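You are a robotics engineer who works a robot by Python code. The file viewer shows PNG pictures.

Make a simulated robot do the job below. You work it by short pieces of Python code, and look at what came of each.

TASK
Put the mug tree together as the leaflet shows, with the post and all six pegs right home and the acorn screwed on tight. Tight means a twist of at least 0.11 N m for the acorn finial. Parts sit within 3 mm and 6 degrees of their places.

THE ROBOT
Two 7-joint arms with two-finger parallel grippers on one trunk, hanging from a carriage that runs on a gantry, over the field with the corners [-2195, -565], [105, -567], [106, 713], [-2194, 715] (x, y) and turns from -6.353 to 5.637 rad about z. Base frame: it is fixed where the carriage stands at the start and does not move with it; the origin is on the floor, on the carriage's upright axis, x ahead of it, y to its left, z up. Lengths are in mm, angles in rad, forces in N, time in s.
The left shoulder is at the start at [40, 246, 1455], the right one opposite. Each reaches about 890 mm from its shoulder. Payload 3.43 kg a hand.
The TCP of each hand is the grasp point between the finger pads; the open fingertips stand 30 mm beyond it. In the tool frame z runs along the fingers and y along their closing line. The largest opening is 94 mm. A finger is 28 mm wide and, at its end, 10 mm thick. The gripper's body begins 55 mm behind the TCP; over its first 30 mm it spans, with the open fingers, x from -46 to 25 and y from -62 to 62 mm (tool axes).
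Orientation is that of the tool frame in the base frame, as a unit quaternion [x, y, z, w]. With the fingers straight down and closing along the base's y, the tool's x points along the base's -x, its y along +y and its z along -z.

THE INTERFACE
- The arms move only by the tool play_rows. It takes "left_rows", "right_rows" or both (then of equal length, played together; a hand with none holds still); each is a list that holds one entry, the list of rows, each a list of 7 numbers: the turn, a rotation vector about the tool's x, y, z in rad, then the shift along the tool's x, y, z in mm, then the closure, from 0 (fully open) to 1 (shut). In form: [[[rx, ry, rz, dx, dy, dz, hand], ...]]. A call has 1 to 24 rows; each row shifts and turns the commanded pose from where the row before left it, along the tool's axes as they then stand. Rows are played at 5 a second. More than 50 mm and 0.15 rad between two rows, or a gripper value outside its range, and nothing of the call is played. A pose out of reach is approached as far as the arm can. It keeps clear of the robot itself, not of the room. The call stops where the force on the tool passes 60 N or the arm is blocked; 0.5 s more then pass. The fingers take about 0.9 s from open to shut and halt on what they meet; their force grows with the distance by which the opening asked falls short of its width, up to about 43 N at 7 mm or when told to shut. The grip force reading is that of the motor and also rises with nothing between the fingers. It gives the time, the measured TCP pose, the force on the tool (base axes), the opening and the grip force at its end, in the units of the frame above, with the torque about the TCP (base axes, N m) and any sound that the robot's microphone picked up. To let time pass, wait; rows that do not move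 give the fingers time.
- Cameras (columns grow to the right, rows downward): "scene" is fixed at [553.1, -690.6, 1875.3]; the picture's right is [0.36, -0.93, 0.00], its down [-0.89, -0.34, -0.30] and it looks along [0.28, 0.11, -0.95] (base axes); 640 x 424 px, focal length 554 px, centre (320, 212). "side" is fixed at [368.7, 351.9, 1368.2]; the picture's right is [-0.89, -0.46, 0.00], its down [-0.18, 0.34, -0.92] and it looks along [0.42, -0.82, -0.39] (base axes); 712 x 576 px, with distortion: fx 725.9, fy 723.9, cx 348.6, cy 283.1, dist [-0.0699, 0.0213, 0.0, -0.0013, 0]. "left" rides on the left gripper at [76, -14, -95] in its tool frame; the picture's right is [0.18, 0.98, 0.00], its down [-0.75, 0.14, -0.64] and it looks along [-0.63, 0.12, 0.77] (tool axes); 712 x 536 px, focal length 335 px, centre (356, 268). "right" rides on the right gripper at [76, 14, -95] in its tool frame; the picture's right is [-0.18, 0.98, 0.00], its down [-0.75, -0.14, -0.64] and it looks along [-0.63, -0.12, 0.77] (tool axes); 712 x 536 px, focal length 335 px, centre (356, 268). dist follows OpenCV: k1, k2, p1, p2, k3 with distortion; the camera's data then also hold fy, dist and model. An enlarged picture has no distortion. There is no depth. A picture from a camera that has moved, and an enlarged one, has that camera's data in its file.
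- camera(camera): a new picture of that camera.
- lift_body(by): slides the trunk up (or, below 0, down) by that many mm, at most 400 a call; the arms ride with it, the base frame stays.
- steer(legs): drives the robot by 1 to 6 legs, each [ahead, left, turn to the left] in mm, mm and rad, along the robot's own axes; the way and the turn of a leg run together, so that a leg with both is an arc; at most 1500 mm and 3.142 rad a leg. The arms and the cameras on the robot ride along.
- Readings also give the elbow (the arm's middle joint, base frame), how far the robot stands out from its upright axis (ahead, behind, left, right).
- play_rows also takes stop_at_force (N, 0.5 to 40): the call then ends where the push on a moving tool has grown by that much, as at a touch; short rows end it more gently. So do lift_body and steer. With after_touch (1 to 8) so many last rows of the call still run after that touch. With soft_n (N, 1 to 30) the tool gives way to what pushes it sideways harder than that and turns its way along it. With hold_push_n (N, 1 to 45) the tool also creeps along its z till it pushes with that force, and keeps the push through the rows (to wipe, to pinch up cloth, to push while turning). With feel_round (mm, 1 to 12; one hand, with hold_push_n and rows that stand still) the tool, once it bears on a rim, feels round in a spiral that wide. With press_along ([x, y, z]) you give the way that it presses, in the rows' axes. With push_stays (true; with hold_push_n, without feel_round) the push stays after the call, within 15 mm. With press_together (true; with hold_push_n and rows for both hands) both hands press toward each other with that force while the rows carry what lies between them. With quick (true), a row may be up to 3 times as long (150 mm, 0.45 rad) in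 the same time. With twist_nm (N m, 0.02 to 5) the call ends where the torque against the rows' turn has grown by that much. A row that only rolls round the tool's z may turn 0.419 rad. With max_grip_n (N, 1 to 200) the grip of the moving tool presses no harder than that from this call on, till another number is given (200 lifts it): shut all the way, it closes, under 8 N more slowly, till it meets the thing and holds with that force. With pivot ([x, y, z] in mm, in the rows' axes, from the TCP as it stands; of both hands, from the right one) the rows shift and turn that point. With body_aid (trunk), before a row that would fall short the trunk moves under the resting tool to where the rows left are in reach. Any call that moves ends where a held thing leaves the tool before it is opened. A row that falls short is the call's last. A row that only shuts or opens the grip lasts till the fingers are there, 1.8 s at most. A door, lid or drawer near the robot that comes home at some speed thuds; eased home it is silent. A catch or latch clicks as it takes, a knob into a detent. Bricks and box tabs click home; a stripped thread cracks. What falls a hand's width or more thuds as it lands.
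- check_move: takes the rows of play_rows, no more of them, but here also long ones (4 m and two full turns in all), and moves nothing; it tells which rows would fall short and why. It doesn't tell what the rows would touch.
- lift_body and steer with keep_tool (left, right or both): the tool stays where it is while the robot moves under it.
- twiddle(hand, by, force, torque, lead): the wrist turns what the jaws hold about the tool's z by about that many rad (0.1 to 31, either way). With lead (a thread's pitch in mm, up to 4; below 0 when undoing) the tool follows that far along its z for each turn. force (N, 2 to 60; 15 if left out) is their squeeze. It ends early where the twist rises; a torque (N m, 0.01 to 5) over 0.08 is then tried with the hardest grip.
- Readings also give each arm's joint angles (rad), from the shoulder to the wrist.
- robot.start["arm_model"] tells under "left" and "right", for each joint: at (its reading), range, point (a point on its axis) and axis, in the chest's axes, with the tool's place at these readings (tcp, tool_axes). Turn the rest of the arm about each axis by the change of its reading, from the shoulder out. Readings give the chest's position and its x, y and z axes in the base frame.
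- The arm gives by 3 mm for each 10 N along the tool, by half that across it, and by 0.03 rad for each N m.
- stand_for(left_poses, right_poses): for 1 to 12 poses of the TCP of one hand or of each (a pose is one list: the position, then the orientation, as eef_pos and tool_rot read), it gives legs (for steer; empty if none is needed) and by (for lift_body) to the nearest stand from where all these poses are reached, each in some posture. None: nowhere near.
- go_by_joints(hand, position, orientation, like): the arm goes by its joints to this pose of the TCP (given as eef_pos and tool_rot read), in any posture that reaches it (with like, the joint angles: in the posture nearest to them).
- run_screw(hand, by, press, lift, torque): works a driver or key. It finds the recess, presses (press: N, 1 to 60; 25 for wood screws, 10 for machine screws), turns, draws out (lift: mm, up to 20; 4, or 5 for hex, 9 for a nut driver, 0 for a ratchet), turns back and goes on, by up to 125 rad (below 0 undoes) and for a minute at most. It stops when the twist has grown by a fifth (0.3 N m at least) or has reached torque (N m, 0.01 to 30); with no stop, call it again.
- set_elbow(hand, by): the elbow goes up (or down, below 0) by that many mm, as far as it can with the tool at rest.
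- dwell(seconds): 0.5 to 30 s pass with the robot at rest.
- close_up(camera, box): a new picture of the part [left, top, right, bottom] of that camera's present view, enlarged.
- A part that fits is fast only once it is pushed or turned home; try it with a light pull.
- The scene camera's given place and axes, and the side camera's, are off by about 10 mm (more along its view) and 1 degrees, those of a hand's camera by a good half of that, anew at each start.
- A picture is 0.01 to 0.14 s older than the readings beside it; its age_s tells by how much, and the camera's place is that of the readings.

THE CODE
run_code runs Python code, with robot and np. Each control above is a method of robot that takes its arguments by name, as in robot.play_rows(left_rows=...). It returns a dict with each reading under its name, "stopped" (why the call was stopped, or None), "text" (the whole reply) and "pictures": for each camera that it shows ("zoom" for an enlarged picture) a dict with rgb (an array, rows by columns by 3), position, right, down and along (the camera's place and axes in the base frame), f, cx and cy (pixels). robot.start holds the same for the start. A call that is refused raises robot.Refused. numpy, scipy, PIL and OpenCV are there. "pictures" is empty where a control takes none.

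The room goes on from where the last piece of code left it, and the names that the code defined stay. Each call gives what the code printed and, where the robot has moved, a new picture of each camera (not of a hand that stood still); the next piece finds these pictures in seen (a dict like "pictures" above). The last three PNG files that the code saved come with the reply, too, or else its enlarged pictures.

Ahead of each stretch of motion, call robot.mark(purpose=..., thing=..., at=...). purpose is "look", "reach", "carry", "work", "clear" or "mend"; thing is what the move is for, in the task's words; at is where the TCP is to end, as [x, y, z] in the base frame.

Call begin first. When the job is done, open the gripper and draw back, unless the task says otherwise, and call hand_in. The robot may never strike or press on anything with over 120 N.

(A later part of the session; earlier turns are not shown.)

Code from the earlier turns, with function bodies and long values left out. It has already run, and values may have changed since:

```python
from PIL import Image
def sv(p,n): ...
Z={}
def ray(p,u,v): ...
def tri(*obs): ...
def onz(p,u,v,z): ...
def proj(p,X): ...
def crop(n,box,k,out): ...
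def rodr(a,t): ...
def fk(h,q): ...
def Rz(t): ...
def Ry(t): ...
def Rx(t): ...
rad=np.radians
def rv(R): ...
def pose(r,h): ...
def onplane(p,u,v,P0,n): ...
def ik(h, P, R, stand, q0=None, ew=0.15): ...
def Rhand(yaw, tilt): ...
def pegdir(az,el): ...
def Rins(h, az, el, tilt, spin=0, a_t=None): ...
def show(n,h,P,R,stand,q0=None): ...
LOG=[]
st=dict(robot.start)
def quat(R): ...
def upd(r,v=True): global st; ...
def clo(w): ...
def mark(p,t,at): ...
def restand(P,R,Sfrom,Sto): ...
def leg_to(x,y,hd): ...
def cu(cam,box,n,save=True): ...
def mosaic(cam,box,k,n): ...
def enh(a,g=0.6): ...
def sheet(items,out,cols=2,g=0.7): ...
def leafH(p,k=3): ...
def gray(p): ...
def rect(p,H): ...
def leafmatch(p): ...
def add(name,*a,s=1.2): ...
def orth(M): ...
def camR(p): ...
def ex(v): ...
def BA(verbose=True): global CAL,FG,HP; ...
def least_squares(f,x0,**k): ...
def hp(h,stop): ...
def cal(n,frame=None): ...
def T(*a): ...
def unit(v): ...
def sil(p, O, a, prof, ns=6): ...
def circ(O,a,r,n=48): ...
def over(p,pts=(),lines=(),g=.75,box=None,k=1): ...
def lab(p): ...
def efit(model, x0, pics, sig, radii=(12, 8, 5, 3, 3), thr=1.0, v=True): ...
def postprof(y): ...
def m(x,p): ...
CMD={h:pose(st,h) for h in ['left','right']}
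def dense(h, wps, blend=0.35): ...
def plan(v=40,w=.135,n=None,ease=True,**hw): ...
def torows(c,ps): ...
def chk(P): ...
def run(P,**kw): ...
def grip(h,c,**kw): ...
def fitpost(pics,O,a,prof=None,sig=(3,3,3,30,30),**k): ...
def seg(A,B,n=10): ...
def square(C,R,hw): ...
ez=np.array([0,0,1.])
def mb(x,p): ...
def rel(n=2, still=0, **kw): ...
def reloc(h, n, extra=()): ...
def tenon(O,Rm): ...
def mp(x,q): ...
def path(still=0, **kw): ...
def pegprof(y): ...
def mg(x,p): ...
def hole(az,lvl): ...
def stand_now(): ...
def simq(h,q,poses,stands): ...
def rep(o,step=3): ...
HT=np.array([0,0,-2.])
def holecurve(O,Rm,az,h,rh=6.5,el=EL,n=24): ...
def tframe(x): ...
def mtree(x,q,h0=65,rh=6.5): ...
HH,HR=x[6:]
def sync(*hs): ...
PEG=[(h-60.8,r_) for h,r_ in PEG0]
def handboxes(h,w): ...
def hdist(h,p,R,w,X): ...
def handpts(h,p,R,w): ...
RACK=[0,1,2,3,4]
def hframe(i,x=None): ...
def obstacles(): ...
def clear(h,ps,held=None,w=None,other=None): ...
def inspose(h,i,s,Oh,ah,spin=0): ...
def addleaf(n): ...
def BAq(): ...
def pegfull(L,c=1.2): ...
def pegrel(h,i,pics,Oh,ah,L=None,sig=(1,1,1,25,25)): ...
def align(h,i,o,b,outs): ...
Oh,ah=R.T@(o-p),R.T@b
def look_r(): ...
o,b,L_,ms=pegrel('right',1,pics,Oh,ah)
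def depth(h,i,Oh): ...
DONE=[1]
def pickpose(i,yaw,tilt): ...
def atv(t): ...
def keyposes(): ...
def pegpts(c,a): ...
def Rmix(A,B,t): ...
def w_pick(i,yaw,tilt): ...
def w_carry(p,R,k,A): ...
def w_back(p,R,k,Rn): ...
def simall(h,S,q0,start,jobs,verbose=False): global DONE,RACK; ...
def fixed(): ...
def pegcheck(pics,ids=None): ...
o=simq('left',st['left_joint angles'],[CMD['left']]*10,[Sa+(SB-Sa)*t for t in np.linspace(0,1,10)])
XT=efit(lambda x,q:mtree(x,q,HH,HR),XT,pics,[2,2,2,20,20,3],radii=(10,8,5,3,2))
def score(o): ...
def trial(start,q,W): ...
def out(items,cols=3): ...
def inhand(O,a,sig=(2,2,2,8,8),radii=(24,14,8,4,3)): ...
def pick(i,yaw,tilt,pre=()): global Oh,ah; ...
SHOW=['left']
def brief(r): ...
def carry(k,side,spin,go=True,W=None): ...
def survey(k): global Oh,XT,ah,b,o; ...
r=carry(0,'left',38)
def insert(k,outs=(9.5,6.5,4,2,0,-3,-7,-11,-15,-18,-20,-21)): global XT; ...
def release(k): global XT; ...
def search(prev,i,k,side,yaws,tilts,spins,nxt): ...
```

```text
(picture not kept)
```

```python
print(Oh,ah)
O1,a1,im=inhand(Oh,ah,sig=(3,3,3,40,40))
mosaic('left',[100,0,712,350],3,'Lw');reloc('left','Lw')
pics=[cal(n) for n in['Lw','Rw','S4']];pegcheck(pics,[0]);pegcheck(pics[1:2])
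q=pics[1];L=[sil(q,hframe(i)[0]+63*hframe(i)[1],hframe(i)[1],PEG) for i in DONE]
u,v=proj(q,XT[:3]+[0,0,60]).astype(int)
out([over(q,L,box=(u-400,v-300,u+400,v+260),k=1.5).rotate(180)])
```

```text
[-0.159 -0.179 -1.699] [-0.735 -0.008 -0.678]
in hand [ 6.12 -0.24 -8.68] [-0.6   -0.014 -0.8  ]
reloc left 14 [ 0.43 -1.17 -0.08 -0.11  0.7   0.4 ] rms 0.47908568101041404
peg 0 head (out,side,up) [63.51  2.02  1.12] deg [2.64 2.62]
peg 1 head (out,side,up) [62.76  1.11 -3.81] deg [ 0.33 -3.17]
peg 0 head (out,side,up) [65.5  -2.47  0.91] deg [26.33  8.29]
at 87 s; pictures: o35.png
```

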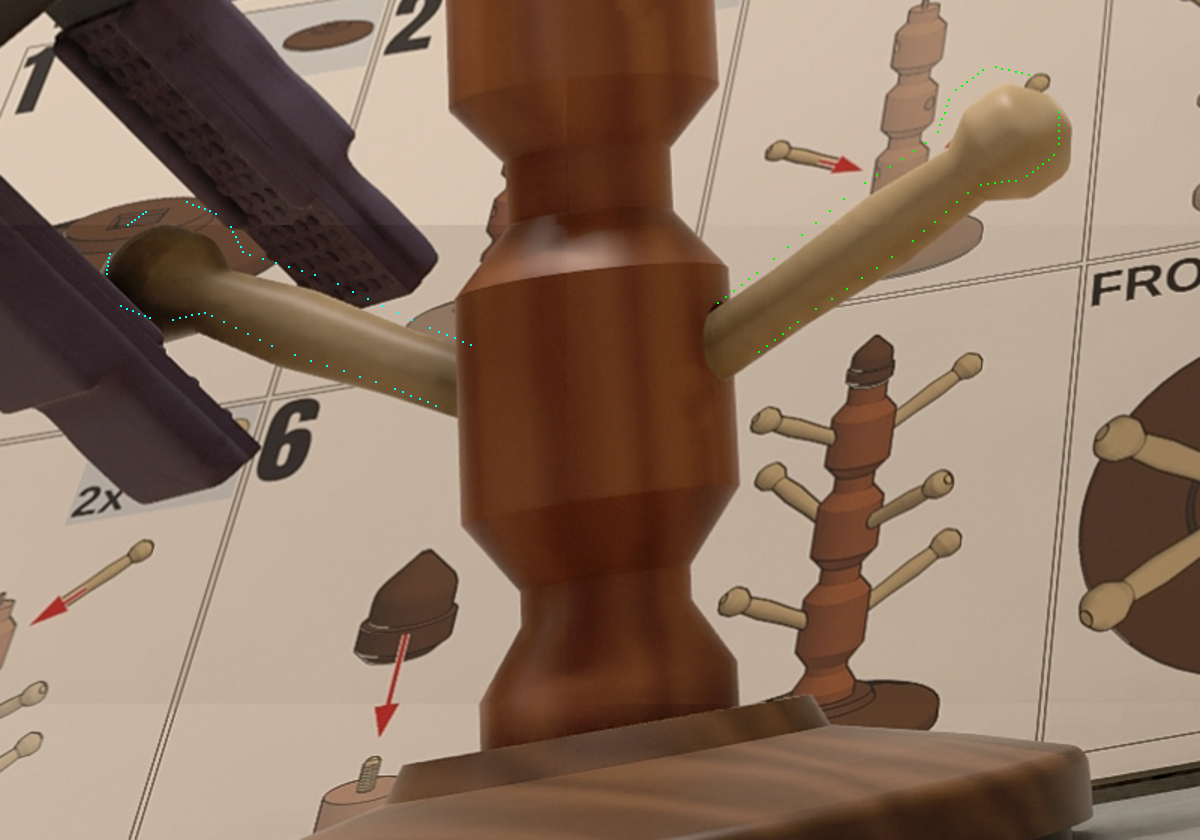

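```python
def pegcheck(pics,ids=None):
    for i in ids or DONE:
        m_,d=hframe(i);side=unit(np.cross(ez,d));up=np.cross(d,side)
        g=lambda x:(m_-10*d+(x[0]+10)*unit(d+side*rad(x[1])+up*rad(x[2])),unit(d+side*rad(x[1])+up*rad(x[2])))
        x=efit(lambda x,q:sil(q,*g(x),PEG,8),[63,0,-3.4],pics,[3,2,1],radii=(9,6,4,3),v=False);print('peg',i,'out, side deg, sag deg',x.round(2))
pegcheck([cal(n) for n in['Rw','S4']])
_sn=stand_now
for zc in(1250,1290):
    stand_now=lambda:(*_sn()[:3],zc)
    print(zc);search(0,1,2,'left',(-22,),(27,31),(45,60),(4,-25,42))
stand_now=_sn
JL=[(4,-25,42,3,'right',25),(0,-15,40,4,'left',30),(3,-25,33,5,'right',40)]
s0=(np.array([790,-680,985.]),Rhand(rad(-25),rad(40)))
RACK.remove(1)
for zc in(1250,1290):
    S=(*stand_now()[:3],zc);q0=show('s','left',*s0,S,q0=[.4,.35,0,1.7,-.2,-1.2,0.5]);simall('left',S,q0,s0,JL)
RACK.append(1)
```

```text
peg 1 out, side deg, sag deg [63.34 -0.96 -3.51]
peg 0 out, side deg, sag deg [63.   -0.65 -3.55]
1250
-22 27 [0.09 0.2  0.2 ] left {'rack': (7, 15, 2), 'post': (30, 0, 5), 'pegs': (6, 0, 5), 'leaf': (148, 17, 2), 'table': (29, 17, 8), 'hand': (211, 13, 9)}
    45 [0.09 0.08 0.27] [0.1  0.02 0.23] [ 1.01  0.37  1.03  0.89 -0.35 -1.6   0.29]
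    60 [0.08 0.1  0.25] [0.1  0.04 0.2 ] [ 0.99  0.41  0.74  0.87 -0.14 -1.62  0.39]
-22 31 [0.09 0.21 0.19] left {'rack': (7, 15, 5), 'post': (30, 0, 5), 'pegs': (6, 0, 5), 'leaf': (148, 17, 2), 'table': (33, 17, 5), 'hand': (214, 13, 8)}
    45 [0.51 0.02 0.27] [9.17 0.02 0.22] [ 1.05  0.42  1.01  0.78 -0.33 -1.63  0.27]
    60 [0.07 0.04 0.31] [6.74 0.02 0.22] [ 1.04  0.46  0.74  0.75 -0.18 -1.64  0.42]
1290
-22 27 [0.09 0.17 0.2 ] left {'rack': (7, 15, 2), 'post': (30, 0, 5), 'pegs': (6, 0, 5), 'leaf': (148, 17, 2), 'table': (29, 17, 8), 'hand': (211, 13, 9)}
    45 [0.07 0.11 0.26] [0.09 0.11 0.23] [ 0.98  0.36  1.04  0.84 -0.24 -1.53  0.17]
    60 [0.1  0.19 0.26] [0.08 0.13 0.2 ] [ 0.96  0.4   0.75  0.82  0.03 -1.55  0.22]
-22 31 [0.09 0.17 0.19] left {'rack': (7, 15, 5), 'post': (30, 0, 5), 'pegs': (6, 0, 5), 'leaf': (148, 17, 2), 'table': (33, 17, 5), 'hand': (214, 13, 8)}
    45 [0.07 0.11 0.31] [0.08 0.07 0.23] [ 1.01  0.42  1.03  0.73 -0.24 -1.55  0.16]
    60 [0.08 0.13 0.35] [0.08 0.09 0.23] [ 1.01  0.44  0.75  0.71 -0.04 -1.57  0.27]
s left err 0.0 [ 0.16  0.33  0.11  1.97 -0.2  -1.32  0.55] elb [ 446. -379.  940.] wr [ 658. -618. 1107.]
3 to 8 err 0.1 margin j4 0.59 dq 0.15 q [ 0.64  0.32 -0.31  1.09 -0.01 -0.92  0.61] arm 143 miny -778
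3 ins 16 err 0.1 margin j5 0.39 dq 0.13 q [ 0.23  0.71  0.17  1.79 -0.86 -0.98 -0.17] arm 154 miny -778
4 to 17 err 0.1 margin j5 0.25 dq 0.21 q [ 0.72  0.45 -0.44  0.96 -0.02 -0.87  0.85] arm 48 miny -737
4 ins 20 err 0.1 margin j6 0.18 dq 0.16 q [ 0.74  0.09  0.85  1.71  0.13 -1.55  0.65] arm 48 miny -737
5 to 19 err 0.1 margin j6 0.25 dq 0.20 q [ 0.78  0.36 -0.45  0.81  0.03 -0.62  0.69] arm 69 miny -772
5 ins 13 err 0.1 margin j6 0.29 dq 0.15 q [ 0.88  0.53 -0.16  1.27 -0.73 -1.71  0.18] arm 66 miny -778
s left err 0.0 [ 0.11  0.41  0.03  1.92 -0.17 -1.22  0.64] elb [ 451. -349.  985.] wr [ 658. -618. 1107.]
3 to 8 err 0.1 margin j4 0.64 dq 0.17 q [ 0.64  0.31 -0.35  0.98  0.02 -0.82  0.64] arm 151 miny -778
3 ins 16 err 0.1 margin j4 0.62 dq 0.11 q [ 0.2   0.95 -0.12  1.77 -0.63 -0.83 -0.01] arm 156 miny -778
4 to 17 err 0.1 margin j4 0.53 dq 0.19 q [ 0.73  0.41 -0.45  0.82  0.04 -0.77  0.82] arm 54 miny -737
4 ins 20 err 0.1 margin j6 0.28 dq 0.17 q [ 0.72  0.03  0.91  1.69  0.14 -1.48  0.57] arm 54 miny -737
5 to 19 err 0.1 margin j2 0.27 dq 0.22 q [ 0.8   0.29 -0.4   0.62  0.09 -0.49  0.6 ] arm 76 miny -772
5 ins 13 err 0.1 margin j6 0.36 dq 0.16 q [ 0.81  0.56 -0.23  1.29 -0.55 -1.64  0.1 ] arm 74 miny -778
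at 87 s; pictures: none, as the robot has not moved
```

```python
sync()
pick(1,-22,28,pre=w_back(*CMD['left'],0,pickpose(1,-22,28)[1]))
```

```text
left {'rack': (7, 15, 5), 'post': (29, 0, 5), 'pegs': (7, 0, 5), 'leaf': (148, 17, 2), 'table': (32, 17, 8), 'hand': (212, 13, 8)}
rows 18 every row is in reach
t 90.6 stopped: None | chest [103.0, -541.0, 1189.6]
  left [891.8, -763.3, 881.8] F [0.0, 0.5, 0.3] M [-0.01, 0.01, -0.01] w 37.1 0.0 q [ 0.59  0.71 -0.66  1.44  0.05 -0.92  1.05]
  off left [-0.7  1.6 -0.9] [ 7. -1. -4.]
by reading [-1.36 -1.24 -1.32]
in hand [-0.69 -0.03 -1.91] [-0.883  0.008 -0.47 ]
t 91.3 stopped: None | chest [103.0, -541.0, 1189.6]
  left [891.9, -763.2, 881.5] F [0.07, 0.13, 0.27] M [-0.01, 0.02, 0.01] w 19.1 43.1 q [ 0.59  0.71 -0.66  1.43  0.05 -0.92  1.05]
in hand [-0.7  -0.06 -2.26] [-0.891  0.021 -0.453]
at 91 s; pictures: scene, left, side, o36.png
```

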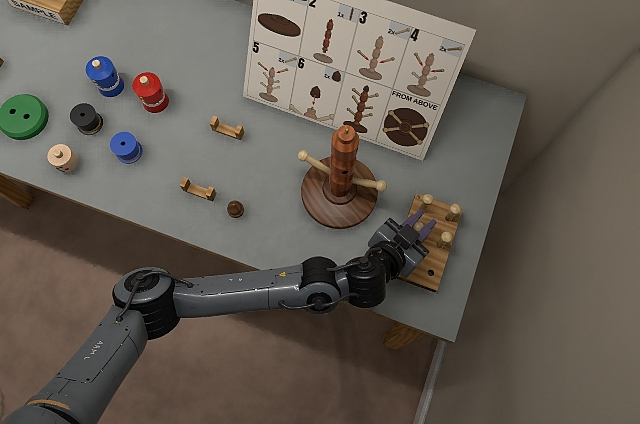

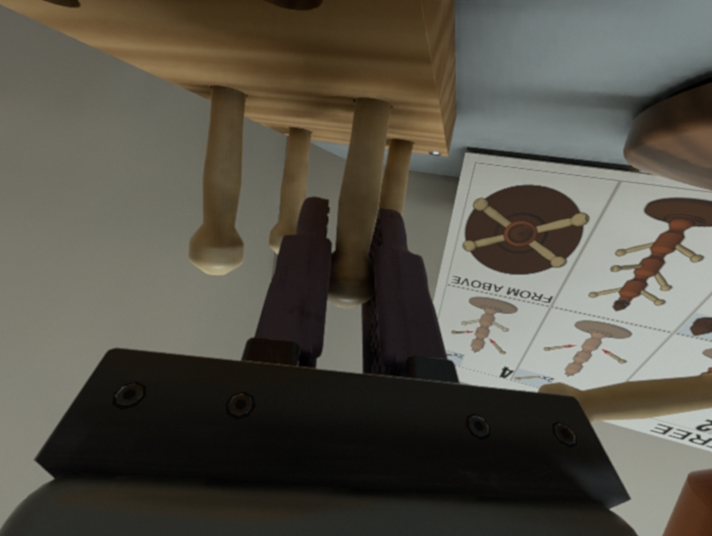

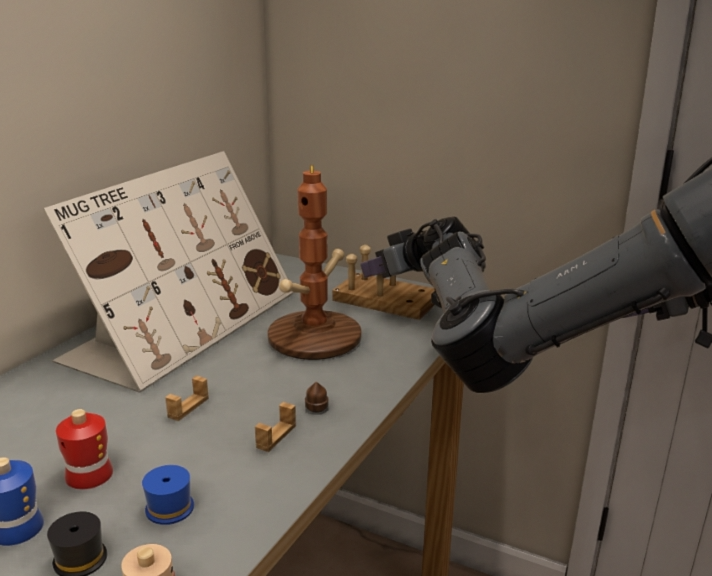

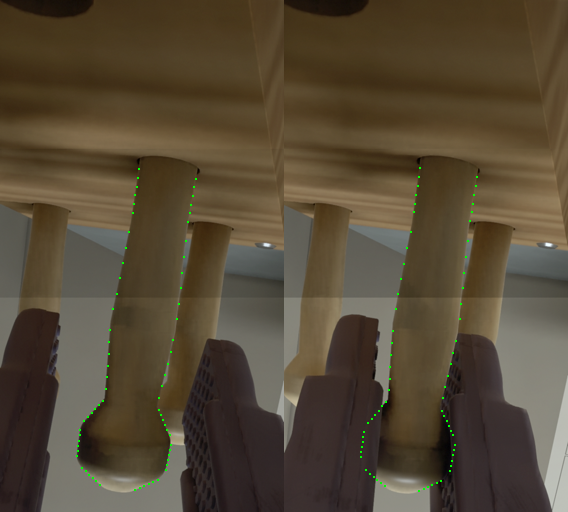

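```python
def fixah():
    global ah
    v=pose(st,'left')[1].T@ez;ah=unit([v[0],ah[1]*.6,v[2]])
fixah()
mark('carry','peg',pose(st,'left')[0]+[0,0,95])
r=upd(robot.lift_body(by=95))
W2=lambda p,R,A:[(np.array(v,float),Rmix(R,A[1],t)) for v,t in [([815,-700,1020],.2),([815,-490,1050],.5),([985,-455,1045],.92),(A[0]+[12,16,10],1)]]+[A]
r=carry(2,'left',55,W=W2)
def survey(k):
    global XT,Oh,ah,o,b
    fixed();mosaic('left',[100,0,712,350],3,'Lw');rview()
    try: reloc('left','Lw')
    except Exception as e: print('no leaflet',e)
    ext=[cal(n) for n in['Rw','D4','S4']]
    XT=efit(lambda x,q:mtree(x,q,HH,HR),XT,ext,[1,1,1,10,10,.3],radii=(8,5,3,2))
    pics=[cal('Lw')]+ext
    o,b,L_,ms=pegrel('left',k,pics,Oh,ah)
    p,R=hp('left',len(LOG));Oh,ah=R.T@(o-p),R.T@b;ims=[]
    for q,m_ in zip(pics,ms):
        u,v=proj(q,hframe(k)[0]+25*hframe(k)[1]).astype(int);s=int(42*q['f']/((hframe(k)[0]-q['position'])@q['along'])*(.8 if q['cam']=='left' else 1))
        ims.append(over(q,[m_,mtree(XT,q,HH,HR)],box=(u-s,v-s,u+s,v+s),k=230/s))
    out(ims,4)
def rview(): mosaic('right',[420,30,640,280],6,'Rw');reloc('right','Rw')
if r and not r['stopped']: survey(2)
```

```text
t 93.0 stopped: None | chest [103.1, -539.5, 1284.6]
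  left [891.5, -764.2, 974.7] F [-0.4, -0.3, -0.7] M [0.02, 0.0, -0.01] w 19.1 43.1 q [ 0.59  0.71 -0.66  1.43  0.05 -0.92  1.05]
left {'rack': (65, 0, 5), 'peg-rack': (42, 0), 'post': (37, 19, 8), 'peg-post': (10, 19), 'pegs': (70, 2, 2), 'peg-pegs': (53, 16), 'leaf': (109, 18, 2), 'peg-leaf': (130, 18), 'table': (117, 0, 8), 'hand': (226, 3, 8), 'peg-hand': (319, 4)}
left {'rack': (193, 0, 5), 'post': (20, 0, 0), 'pegs': (62, 0, 2), 'leaf': (124, 0, 2), 'table': (139, 0, 2), 'hand': (479, 0, 8)}
[0.09 0.02 0.47] [ 0.98  0.51  0.83  0.67 -0.7  -1.47  0.79]
rows 20 every row is in reach
t 98.8 stopped: None | chest [103.2, -539.6, 1284.2]
  left [1022.3, -541.8, 1020.9] F [1.4, -1.3, -0.4] M [0.03, 0.03, 0.0] w 19.1 43.3 q [ 1.21  0.73  0.54  0.21 -0.71 -1.23  0.82]
  off left [-0.7  0.4  0.7] [-4. -3. -0.]
reloc right 47 [ 0.56  1.19  0.27  0.8  -0.18 -1.03] rms 0.12755942775749501
reloc left 32 [0.68 0.57 0.98 0.48 0.35 1.64] rms 0.3207461271838392
fit [ 931.3  -591.75  834.36   -1.21   -2.91  -31.29] 
 +- [0.05 0.04 0.03 0.24 0.3  0.12] [(299, 0.29), (285, 0.47), (127, 0.27)]
fit [ 0.66 -0.04 -0.23  5.46 -0.98 82.92] 
 +- [0.09 0.03 0.08 0.61 2.1  0.06] [(140, 0.26), (44, 1.26), (85, 0.24), (103, 0.49)]
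head (out,side,up) [96.66  0.35  0.71] tip [13.74  0.01  1.01] angle [ 0.24 -0.21] in hand [-1.3  -0.06 -1.91] [-0.882  0.018 -0.47 ]
at 99 s; pictures: scene, right, left, side, o37.png
```

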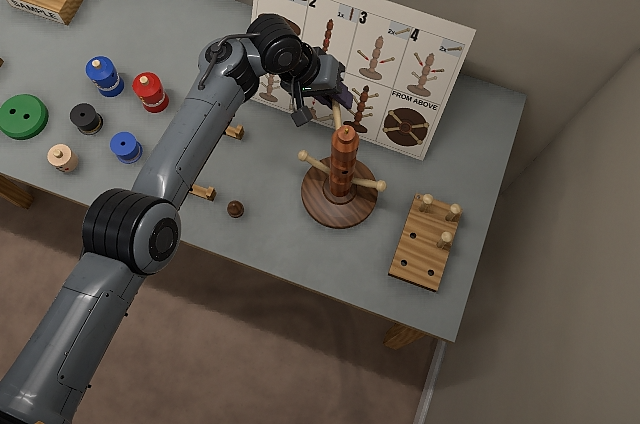

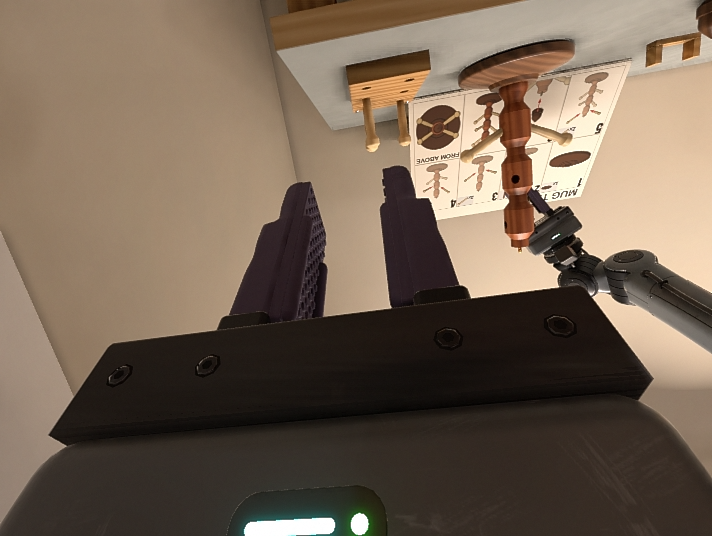

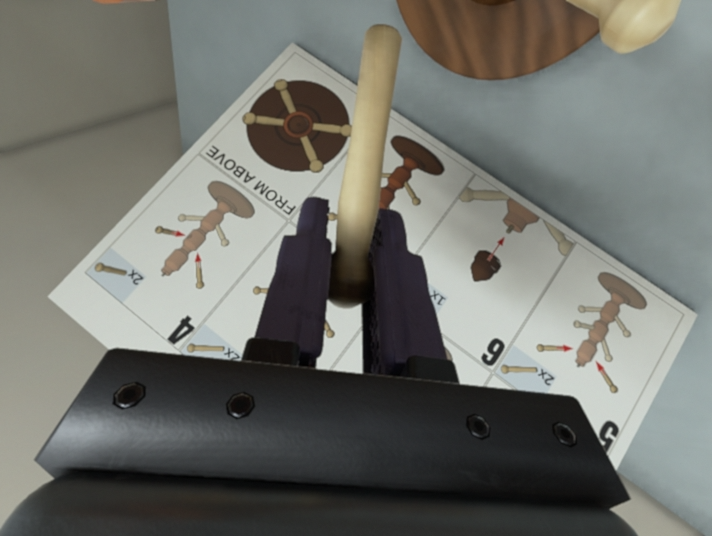

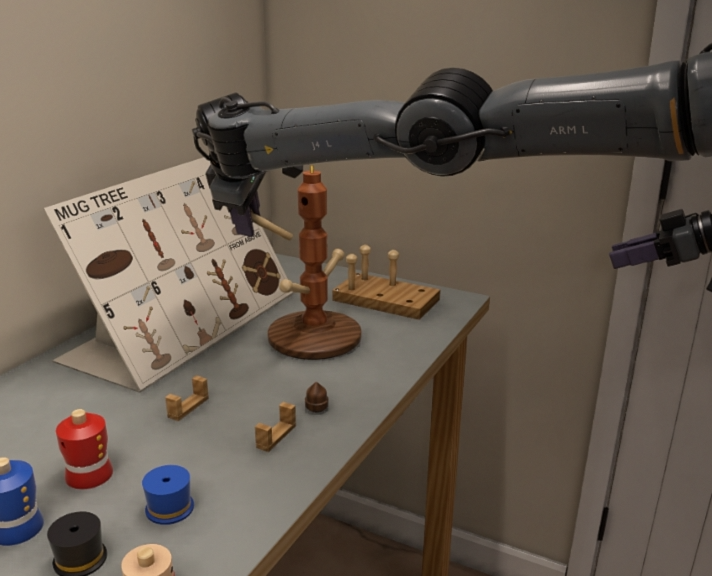

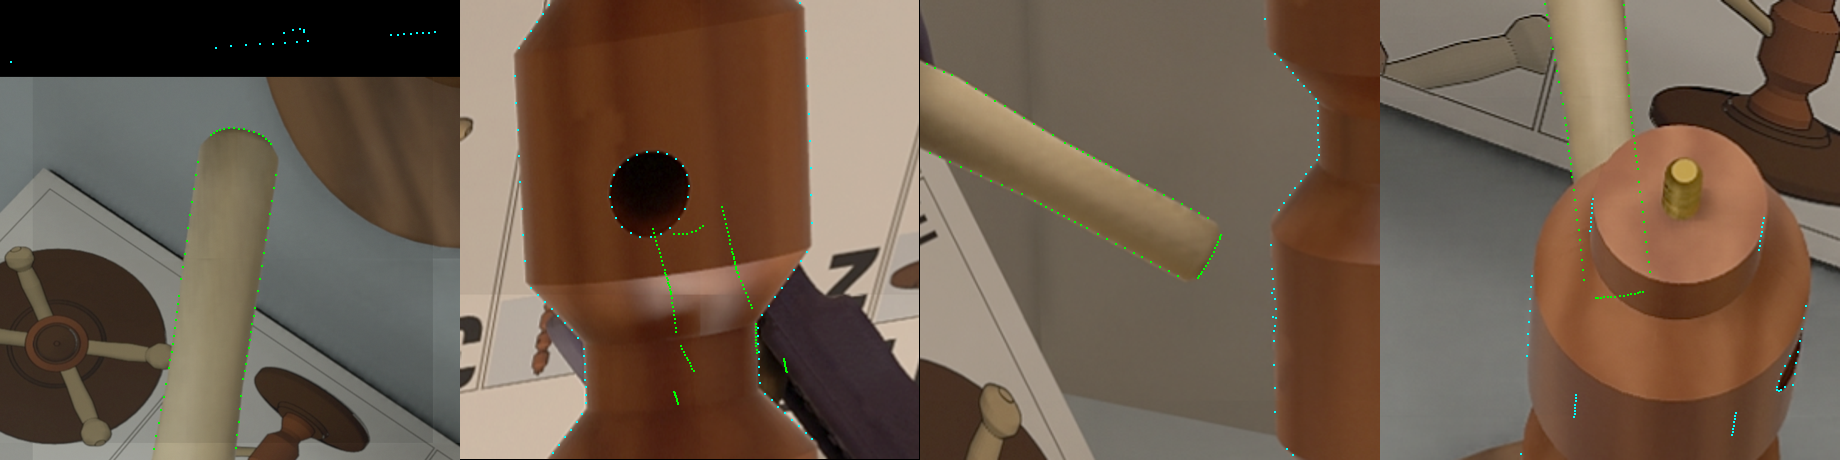

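```python
def insert(k,outs=(10,7,4,2,0,-3,-7,-11,-15,-18,-20,-21.3),use=('Rw','D4','S4')):
    global XT
    L=align('left',k,o,b,outs);p=pose(st,'left')[0];mark('work','peg',p+L[-1][0])
    r=path(left=L,still=2,stop_at_force=3.5)
    fixed();rview();ext=[cal(n) for n in['Rw','D4','S4']]
    XT=efit(lambda x,q:mtree(x,q,HH,HR),XT,ext,[1,1,1,20,20,1],radii=(16,10,5,3,2))
    p,R=pose(st,'left');depth('left',k,Oh);m_,d=hframe(k);side=unit(np.cross(ez,d));F=np.array([d,side,np.cross(d,side)])
    o_,b_=fitpost([cal(n) for n in use],p+R@Oh,R@ah,PEG,sig=(1.5,1.5,1.5,20,20),radii=(9,6,4,3),v=False);e=F@(o_-m_);print('seen',e.round(2),np.degrees(F@b_)[1:].round(2))
    cu('left',[300,30,450,143],'a',False);out([Image.fromarray(enh(Z['a']['rgb'])).resize((400,301))])
    return e[0]
if insert(2,use=('D4','S4'))<63.7: release(2)
```

```text
t 101.8 stopped: None | chest [103.4, -540.2, 1286.0]
  left [997.3, -555.5, 1003.8] F [0.56, 0.3, 1.4] M [-0.02, 0.03, -0.01] w 19.1 43.4 q [ 1.02  0.65  0.63  0.46 -0.99 -1.27  1.1 ]
reloc right 46 [ 1.41  1.02  0.45  0.67 -0.8  -1.18] rms 0.12039749517535331
fit [ 931.53 -591.75  834.54    3.03  -10.21  -31.91] 
 +- [0.05 0.04 0.03 0.24 0.37 0.13] [(300, 0.27), (252, 0.47), (126, 0.26)]
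head vs hole [62.82  1.21 -1.53]
seen [63.05  1.32 -0.94] [ 1.15 -0.53]
t 102.6 stopped: None | chest [103.1, -540.2, 1285.9]
  left [996.9, -555.7, 1003.6] F [0.55, -0.06, 0.74] M [0.01, -0.01, -0.01] w 37.2 0.0 q [ 1.02  0.65  0.63  0.48 -1.   -1.27  1.11]
reloc right 34 [ 1.4   1.1   0.29  0.61 -0.49 -1.09] rms 0.11887321681796609
fit [ 931.5  -591.68  834.38   -0.91   -2.43  -31.84] 
 +- [0.05 0.04 0.03 0.26 0.36 0.13] [(263, 0.26), (255, 0.48), (122, 0.26)]
peg 1 out, side deg, sag deg [63.28 -0.89 -3.57]
peg 0 out, side deg, sag deg [63.27 -0.88 -3.64]
peg 2 out, side deg, sag deg [63.54  0.18 -3.46]
at 103 s; pictures: scene, left, side, o38.png
```

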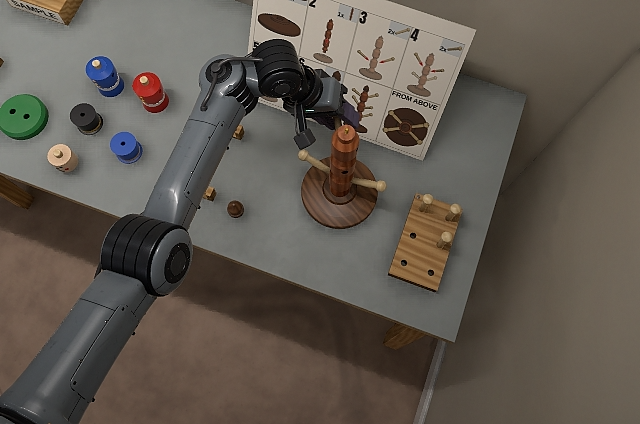

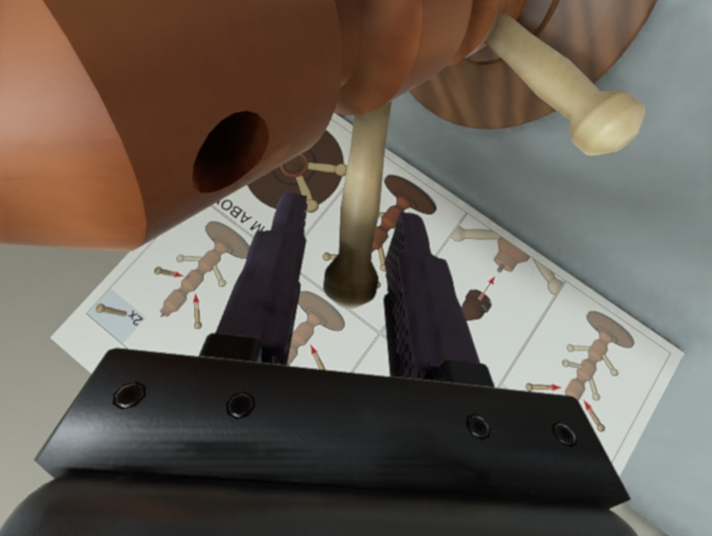

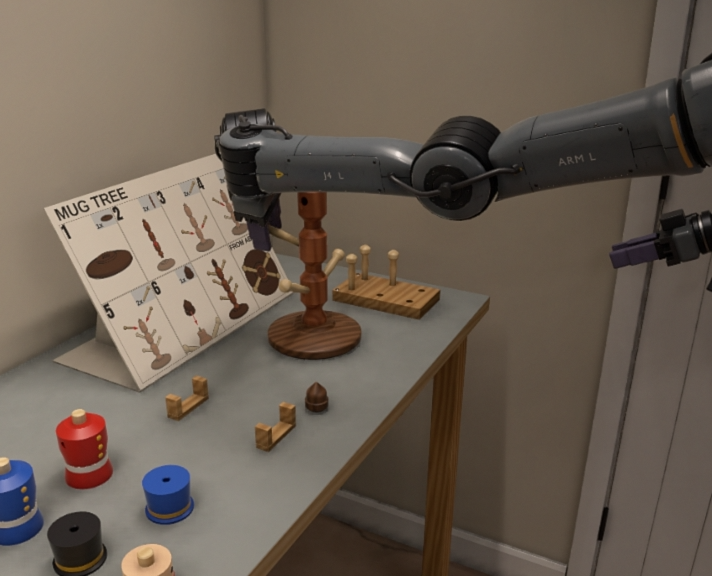

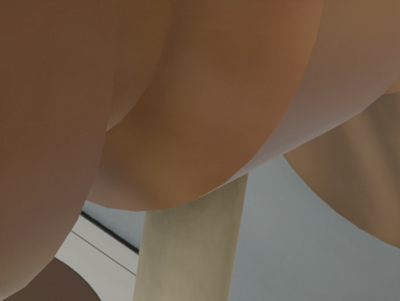

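```python
def w_back(p,R,k,Rn):
    o=[(p-(58 if k==2 else 62)*R[:,2],R,clo(37))]
    if k==0: V=[([805,-520,1000],.3),([775,-660,990],.8)]
    if k==4: V=[([805,-510,1115],.35),([775,-690,1050],.85)]
    if k==2: V=[([945,-465,1050],.3),([820,-500,1020],.65),([785,-690,985],.95)]
    if k==3: V=[([775,-690,1030],.6),([830,-745,985],1)]
    if k==5: V=[]
    return o+[(np.array(v,float),Rmix(R,Rn,t),clo(37)) for v,t in V]
sync()
search(2,4,3,'right',(-25,),(42,),(15,35,55),(0,-15,40))
wp=w_pick(4,-25,42);P=plan(v=36,left=w_back(*CMD['left'],2,wp[0][1])+wp);chk(P);rep(simq('left',st['left_joint angles'],P['left'],stand_now()),3)
```

```text
-25 42 [0.95 0.02 0.34] left {'rack': (7, 17, 5), 'post': (24, 0, 0), 'pegs': (6, 0, 5), 'leaf': (134, 0, 2), 'table': (30, 19, 2), 'hand': (196, 15, 9)}
    15 [0.08 0.56 0.14] [0.06 0.47 0.19] [ 0.54  1.29 -0.84  1.82 -0.23 -0.75  0.34]
    35 [0.07 0.35 0.12] [0.09 0.37 0.18] [ 0.48  1.12 -0.43  1.71 -0.86 -0.7   0.21]
    55 [1.19 0.02 0.14] [0.09 0.06 0.18] [ 0.86  1.06 -0.68  1.5  -1.26 -0.61  0.17]
rows 20 every row is in reach
0 [ 1.03  0.65  0.66  0.5  -1.07 -1.31  1.16] e0.1 elb [ 628. -410. 1174.] j5 [ 912. -397. 1159.] j6 [ 954. -459. 1180.]
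3 [ 1.    0.4   1.26  1.05 -1.45 -1.87  1.02] e0.1 elb [ 601. -471. 1131.] j5 [ 859. -354. 1153.] j6 [ 885. -399. 1212.]
6 [ 0.95 -0.04  1.48  1.74 -1.45 -1.9   0.53] e0.1 elb [ 513. -585. 1092.] j5 [ 725. -397. 1115.] j6 [ 758. -426. 1179.]
9 [ 0.44 -0.03  0.88  1.9  -1.41 -1.51  0.99] e0.0 elb [ 432. -504.  988.] j5 [ 682. -450. 1113.] j6 [ 695. -519. 1147.]
12 [ 0.2   0.48  0.06  1.87 -0.67 -1.25  1.15] e0.0 elb [ 484. -352.  999.] j5 [ 660. -547. 1109.] j6 [ 668. -624. 1117.]
15 [ 0.5   0.56 -0.4   1.52 -0.31 -1.11  1.09] e0.0 elb [ 544. -397. 1042.] j5 [ 687. -640. 1079.] j6 [ 703. -717. 1080.]
18 [ 0.7   0.46 -0.59  1.05 -0.16 -0.85  1.  ] e0.0 elb [ 558. -459. 1064.] j5 [ 724. -688. 1029.] j6 [ 757. -758. 1018.]
19 [ 0.72  0.44 -0.6   0.98 -0.14 -0.81  0.99] e0.1 elb [ 558. -469. 1068.] j5 [ 729. -692. 1022.] j6 [ 764. -761. 1009.]
at 103 s; pictures: scene, side
```

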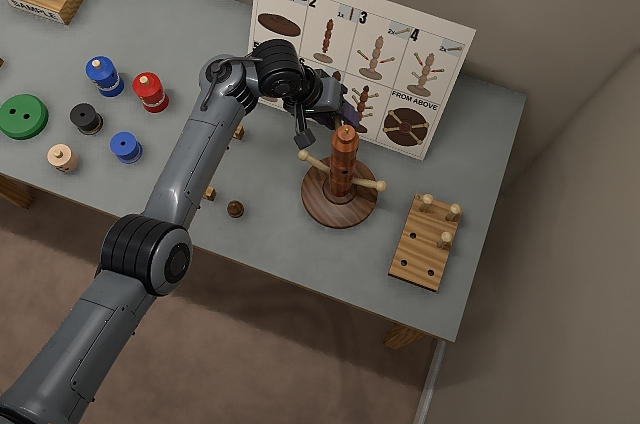

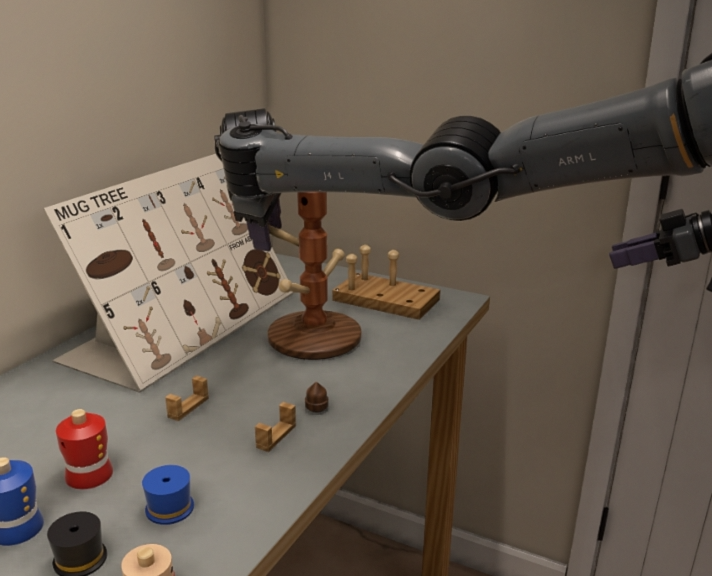

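```python
def armclear(o):
    X=np.concatenate([v for n,v in obstacles().items()]);arm=np.array([a[2][3]+(a[2][4]-a[2][3])*t for a in o for t in(0,.5,.75,1)]+[(a[2][4]+a[2][5])/2 for a in o])
    return round((np.linalg.norm(arm[:,None]-X[None,:,:3],axis=2)-X[None,:,3]).min()-58)
p,R=CMD['left'];Rf=Rhand(rad(-15),rad(22));Rn=pickpose(4,-25,42)[1]
pre=[(p-55*R[:,2],R,clo(37)),(np.array([955,-460,1040.]),Rmix(R,Rf,.42),clo(37)),(np.array([820,-500,1015.]),Rmix(R,Rf,.88),clo(37)),(np.array([785,-690,985.]),Rmix(Rf,Rn,.7),clo(37))]
o_,ps=trial(CMD['left'],st['left_joint angles'],pre+wp);print(np.round(score(o_),2),armclear(o_));clear('left',ps)
if score(o_)[0]<1.5: pick(4,-25,42,pre=pre)
```

```text
[1.51 0.02 0.35] 113
left {'rack': (7, 19, 5), 'post': (24, 0, 0), 'pegs': (6, 0, 5), 'leaf': (134, 0, 2), 'table': (30, 21, 2), 'hand': (194, 16, 9)}
at 103 s; pictures: none, as the robot has not moved
```

```python
d=hframe(2)[1];best=None
for a_,b_ in [(55,0),(45,12),(35,22),(25,30)]:
  for v1,t1 in [([955,-460,1040.],.42),([975,-460,1025.],.5),([975,-455,1030.],.7)]:
    pre=[(p-a_*R[:,2]+b_*d,R,clo(37)),(np.array(v1),Rmix(R,Rf,t1),clo(37)),(np.array([825,-495,1005.]),Rmix(R,Rf,.95),clo(37)),(np.array([785,-690,985.]),Rmix(Rf,Rn,.7),clo(37))]
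    o_,ps=trial(CMD['left'],st['left_joint angles'],pre+wp);ps2=plan(v=8,w=.03,left=pre[:3])['left']
    print(a_,b_,v1,t1,np.round(score(o_),2),end=' ');clear('left',ps2[:40])
```

```text
55 0 [955, -460, 1040.0] 0.42 [1.62 0.02 0.37] left {'rack': (194, 0, 5), 'post': (20, 0, 0), 'pegs': (6, 0, 6), 'leaf': (127, 0, 2), 'table': (140, 0, 2), 'hand': (383, 39, 8)}
55 0 [975, -460, 1025.0] 0.5 [0.1  0.12 0.3 ] left {'rack': (194, 0, 5), 'post': (20, 0, 0), 'pegs': (6, 0, 6), 'leaf': (127, 0, 2), 'table': (140, 0, 2), 'hand': (394, 39, 8)}
55 0 [975, -455, 1030.0] 0.7 [0.1  0.12 0.2 ] left {'rack': (194, 0, 5), 'post': (20, 0, 0), 'pegs': (6, 0, 6), 'leaf': (127, 0, 2), 'table': (140, 0, 2), 'hand': (436, 39, 8)}
45 12 [955, -460, 1040.0] 0.42 [0.09 0.03 0.38] left {'rack': (194, 0, 5), 'post': (21, 0, 0), 'pegs': (6, 0, 6), 'leaf': (126, 0, 2), 'table': (140, 0, 2), 'hand': (383, 39, 8)}
45 12 [975, -460, 1025.0] 0.5 [0.09 0.16 0.29] left {'rack': (194, 0, 5), 'post': (21, 0, 0), 'pegs': (6, 0, 6), 'leaf': (126, 0, 2), 'table': (140, 0, 2), 'hand': (394, 39, 8)}
45 12 [975, -455, 1030.0] 0.7 [0.09 0.19 0.21] left {'rack': (194, 0, 5), 'post': (21, 0, 0), 'pegs': (6, 0, 6), 'leaf': (126, 0, 2), 'table': (140, 0, 2), 'hand': (430, 39, 8)}
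35 22 [955, -460, 1040.0] 0.42 [0.09 0.05 0.38] left {'rack': (194, 0, 5), 'post': (21, 0, 0), 'pegs': (6, 0, 6), 'leaf': (125, 0, 2), 'table': (140, 0, 2), 'hand': (383, 39, 8)}
35 22 [975, -460, 1025.0] 0.5 [0.09 0.2  0.29] left {'rack': (194, 0, 5), 'post': (21, 0, 0), 'pegs': (5, 6, 5), 'leaf': (125, 0, 2), 'table': (140, 0, 2), 'hand': (394, 39, 8)}
35 22 [975, -455, 1030.0] 0.7 [0.09 0.23 0.22] left {'rack': (194, 0, 5), 'post': (21, 0, 0), 'pegs': (5, 6, 5), 'leaf': (125, 0, 2), 'table': (140, 0, 2), 'hand': (430, 39, 8)}
25 30 [955, -460, 1040.0] 0.42 [0.08 0.06 0.38] left {'rack': (194, 0, 5), 'post': (21, 0, 0), 'pegs': (4, 7, 5), 'leaf': (125, 0, 2), 'table': (140, 0, 2), 'hand': (383, 39, 8)}
25 30 [975, -460, 1025.0] 0.5 [0.1  0.23 0.29] left {'rack': (194, 0, 5), 'post': (21, 0, 0), 'pegs': (2, 8, 5), 'leaf': (125, 0, 2), 'table': (140, 0, 2), 'hand': (394, 39, 8)}
25 30 [975, -455, 1030.0] 0.7 [0.07 0.27 0.24] left {'rack': (194, 0, 5), 'post': (22, 0, 0), 'pegs': (3, 8, 5), 'leaf': (125, 0, 2), 'table': (140, 0, 2), 'hand': (430, 39, 8)}
at 103 s; pictures: none, as the robot has not moved
```

```python
pre=[(p-48*R[:,2]+12*d,R,clo(37)),(np.array([975,-455,1030.]),Rmix(R,Rf,.7),clo(37)),(np.array([825,-495,1005.]),Rmix(R,Rf,.95),clo(37)),(np.array([785,-690,985.]),Rmix(Rf,Rn,.7),clo(37))]
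ok=pick(4,-25,42,pre=pre)
if ok:
    fixah()
    for sp in(10,25): carry(3,'right',sp,go=False)
```

```text
left {'rack': (7, 21, 2), 'post': (27, 0, 0), 'pegs': (6, 0, 5), 'leaf': (132, 0, 2), 'table': (30, 23, 2), 'hand': (194, 19, 9)}
rows 24 every row is in reach
t 107.8 stopped: None | chest [104.2, -541.7, 1285.8]
  left [891.9, -822.0, 882.1] F [0.2, -0.1, -0.8] M [-0.01, -0.03, -0.01] w 37.2 0.1 q [ 0.63  0.27 -0.27  0.99  0.07 -0.83  0.51]
  off left [-0.2 -1.2 -0.2] [ 2.  2. -2.]
by reading [ 0.1   1.17 -2.36]
in hand [ 1.02  0.74 -2.12] [-0.742  0.001 -0.67 ]
t 108.8 stopped: None | chest [104.2, -541.6, 1285.8]
  left [890.7, -822.0, 880.2] F [-0.11, 0.23, -0.09] M [0.02, 0.01, -0.02] w 19.3 42.7 q [ 0.62  0.27 -0.27  1.    0.07 -0.83  0.51]
in hand [-0.53  0.02 -1.87] [-0.767 -0.    -0.642]
left {'rack': (12, 1, 2), 'peg-rack': (38, 0), 'post': (48, 15, 2), 'peg-post': (10, 15), 'pegs': (83, 15, 5), 'peg-pegs': (39, 15), 'leaf': (173, 0, 2), 'peg-leaf': (186, 0), 'table': (33, 0, 5), 'hand': (218, 0, 13), 'peg-hand': (323, 10)}
left {'rack': (151, 0, 5), 'post': (24, 0, 2), 'pegs': (58, 0, 2), 'leaf': (237, 0, 2), 'table': (141, 0, 5), 'hand': (312, 0, 13)}
[0.04 0.54 0.12] [ 0.16  1.13 -0.39  1.83 -0.11 -0.8   0.08]
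rows 16 every row is in reach
left {'rack': (12, 1, 2), 'peg-rack': (38, 0), 'post': (52, 15, 2), 'peg-post': (10, 15), 'pegs': (86, 15, 5), 'peg-pegs': (39, 15), 'leaf': (173, 0, 2), 'peg-leaf': (186, 0), 'table': (33, 0, 5), 'hand': (218, 0, 13), 'peg-hand': (323, 10)}
left {'rack': (156, 0, 5), 'post': (27, 0, 3), 'pegs': (59, 0, 2), 'leaf': (235, 0, 2), 'table': (140, 0, 5), 'hand': (335, 0, 13)}
[0.07 0.61 0.11] [ 0.16  0.8   0.06  1.77 -0.68 -0.89 -0.18]
rows 16 every row is in reach
at 109 s; pictures: scene, left, side, o39.png
```

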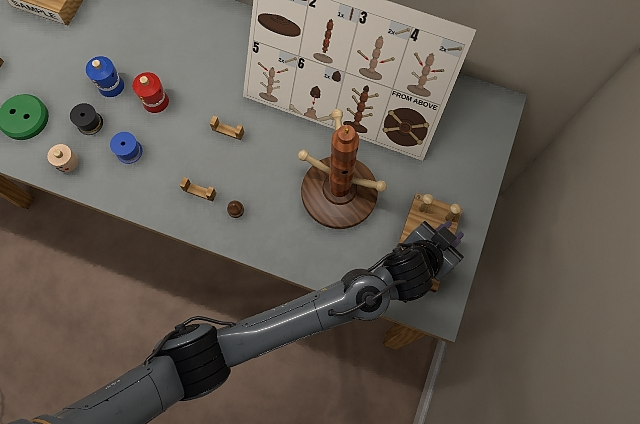

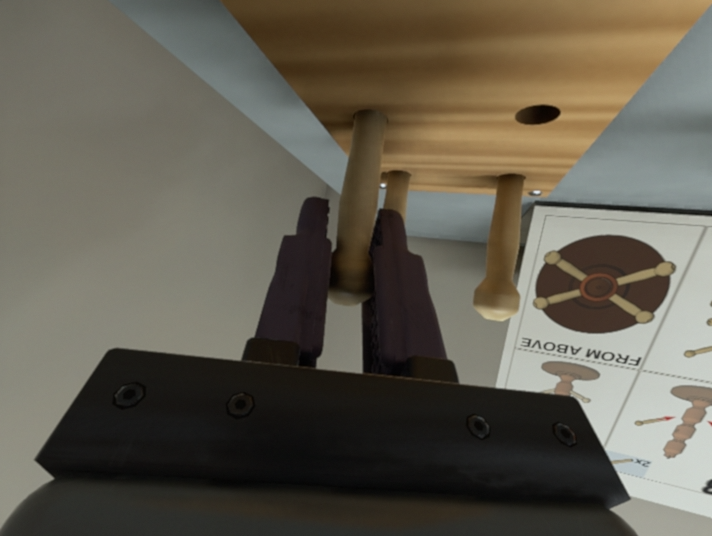

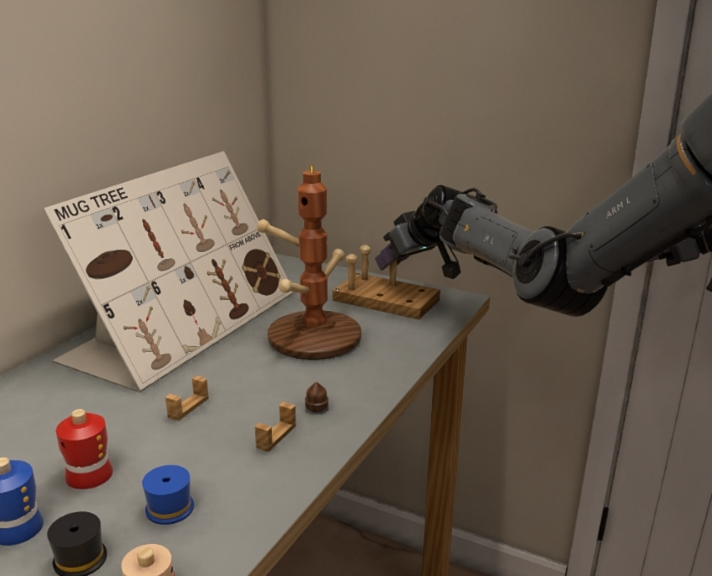

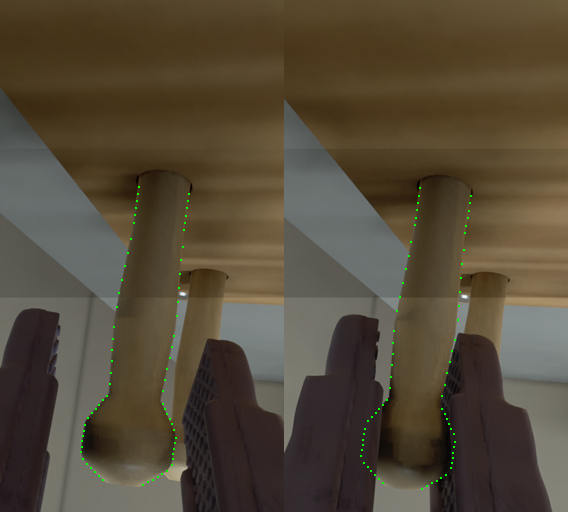

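```python
r=carry(3,'right',20)
if r and not r['stopped']: survey(3)
```

```text
left {'rack': (12, 1, 2), 'peg-rack': (38, 0), 'post': (51, 15, 2), 'peg-post': (10, 15), 'pegs': (85, 15, 5), 'peg-pegs': (39, 15), 'leaf': (173, 0, 2), 'peg-leaf': (186, 0), 'table': (33, 0, 5), 'hand': (218, 0, 13), 'peg-hand': (323, 10)}
left {'rack': (154, 0, 5), 'post': (26, 0, 3), 'pegs': (58, 0, 2), 'leaf': (236, 0, 2), 'table': (140, 0, 5), 'hand': (328, 0, 13)}
[0.06 0.58 0.1 ] [ 0.12  0.91 -0.06  1.8  -0.5  -0.84 -0.09]
rows 16 every row is in reach
t 112.4 stopped: None | chest [102.8, -540.7, 1284.5]
  left [839.8, -640.9, 1023.4] F [-1.1, 0.7, -0.7] M [0.01, 0.0, -0.01] w 19.3 43.3 q [ 0.13  0.89 -0.04  1.89 -0.57 -0.92 -0.03]
  off left [0.  0.6 2.7] [ 1. -1.  1.]
reloc right 47 [ 1.39  1.03  0.39  0.51 -0.78 -1.07] rms 0.12074197316700003
few
fit [ 931.51 -591.69  834.32   -0.5    -2.5   -31.9 ] 
 +- [0.05 0.04 0.03 0.27 0.31 0.13] [(250, 0.46), (286, 0.46), (121, 0.26)]
fit [-0.11  0.54  0.09 -3.68  8.08 84.36] 
 +- [0.06 0.1  0.05 0.64 1.67 0.09] [(134, 0.51), (65, 0.99), (96, 0.51), (83, 0.47)]
head (out,side,up) [96.   -0.97  2.69] tip [11.65 -0.35  2.84] angle [-0.42 -0.1 ] in hand [-0.1  -0.01 -2.22] [-0.736 -0.004 -0.677]
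at 112 s; pictures: scene, left, side, o40.png
```

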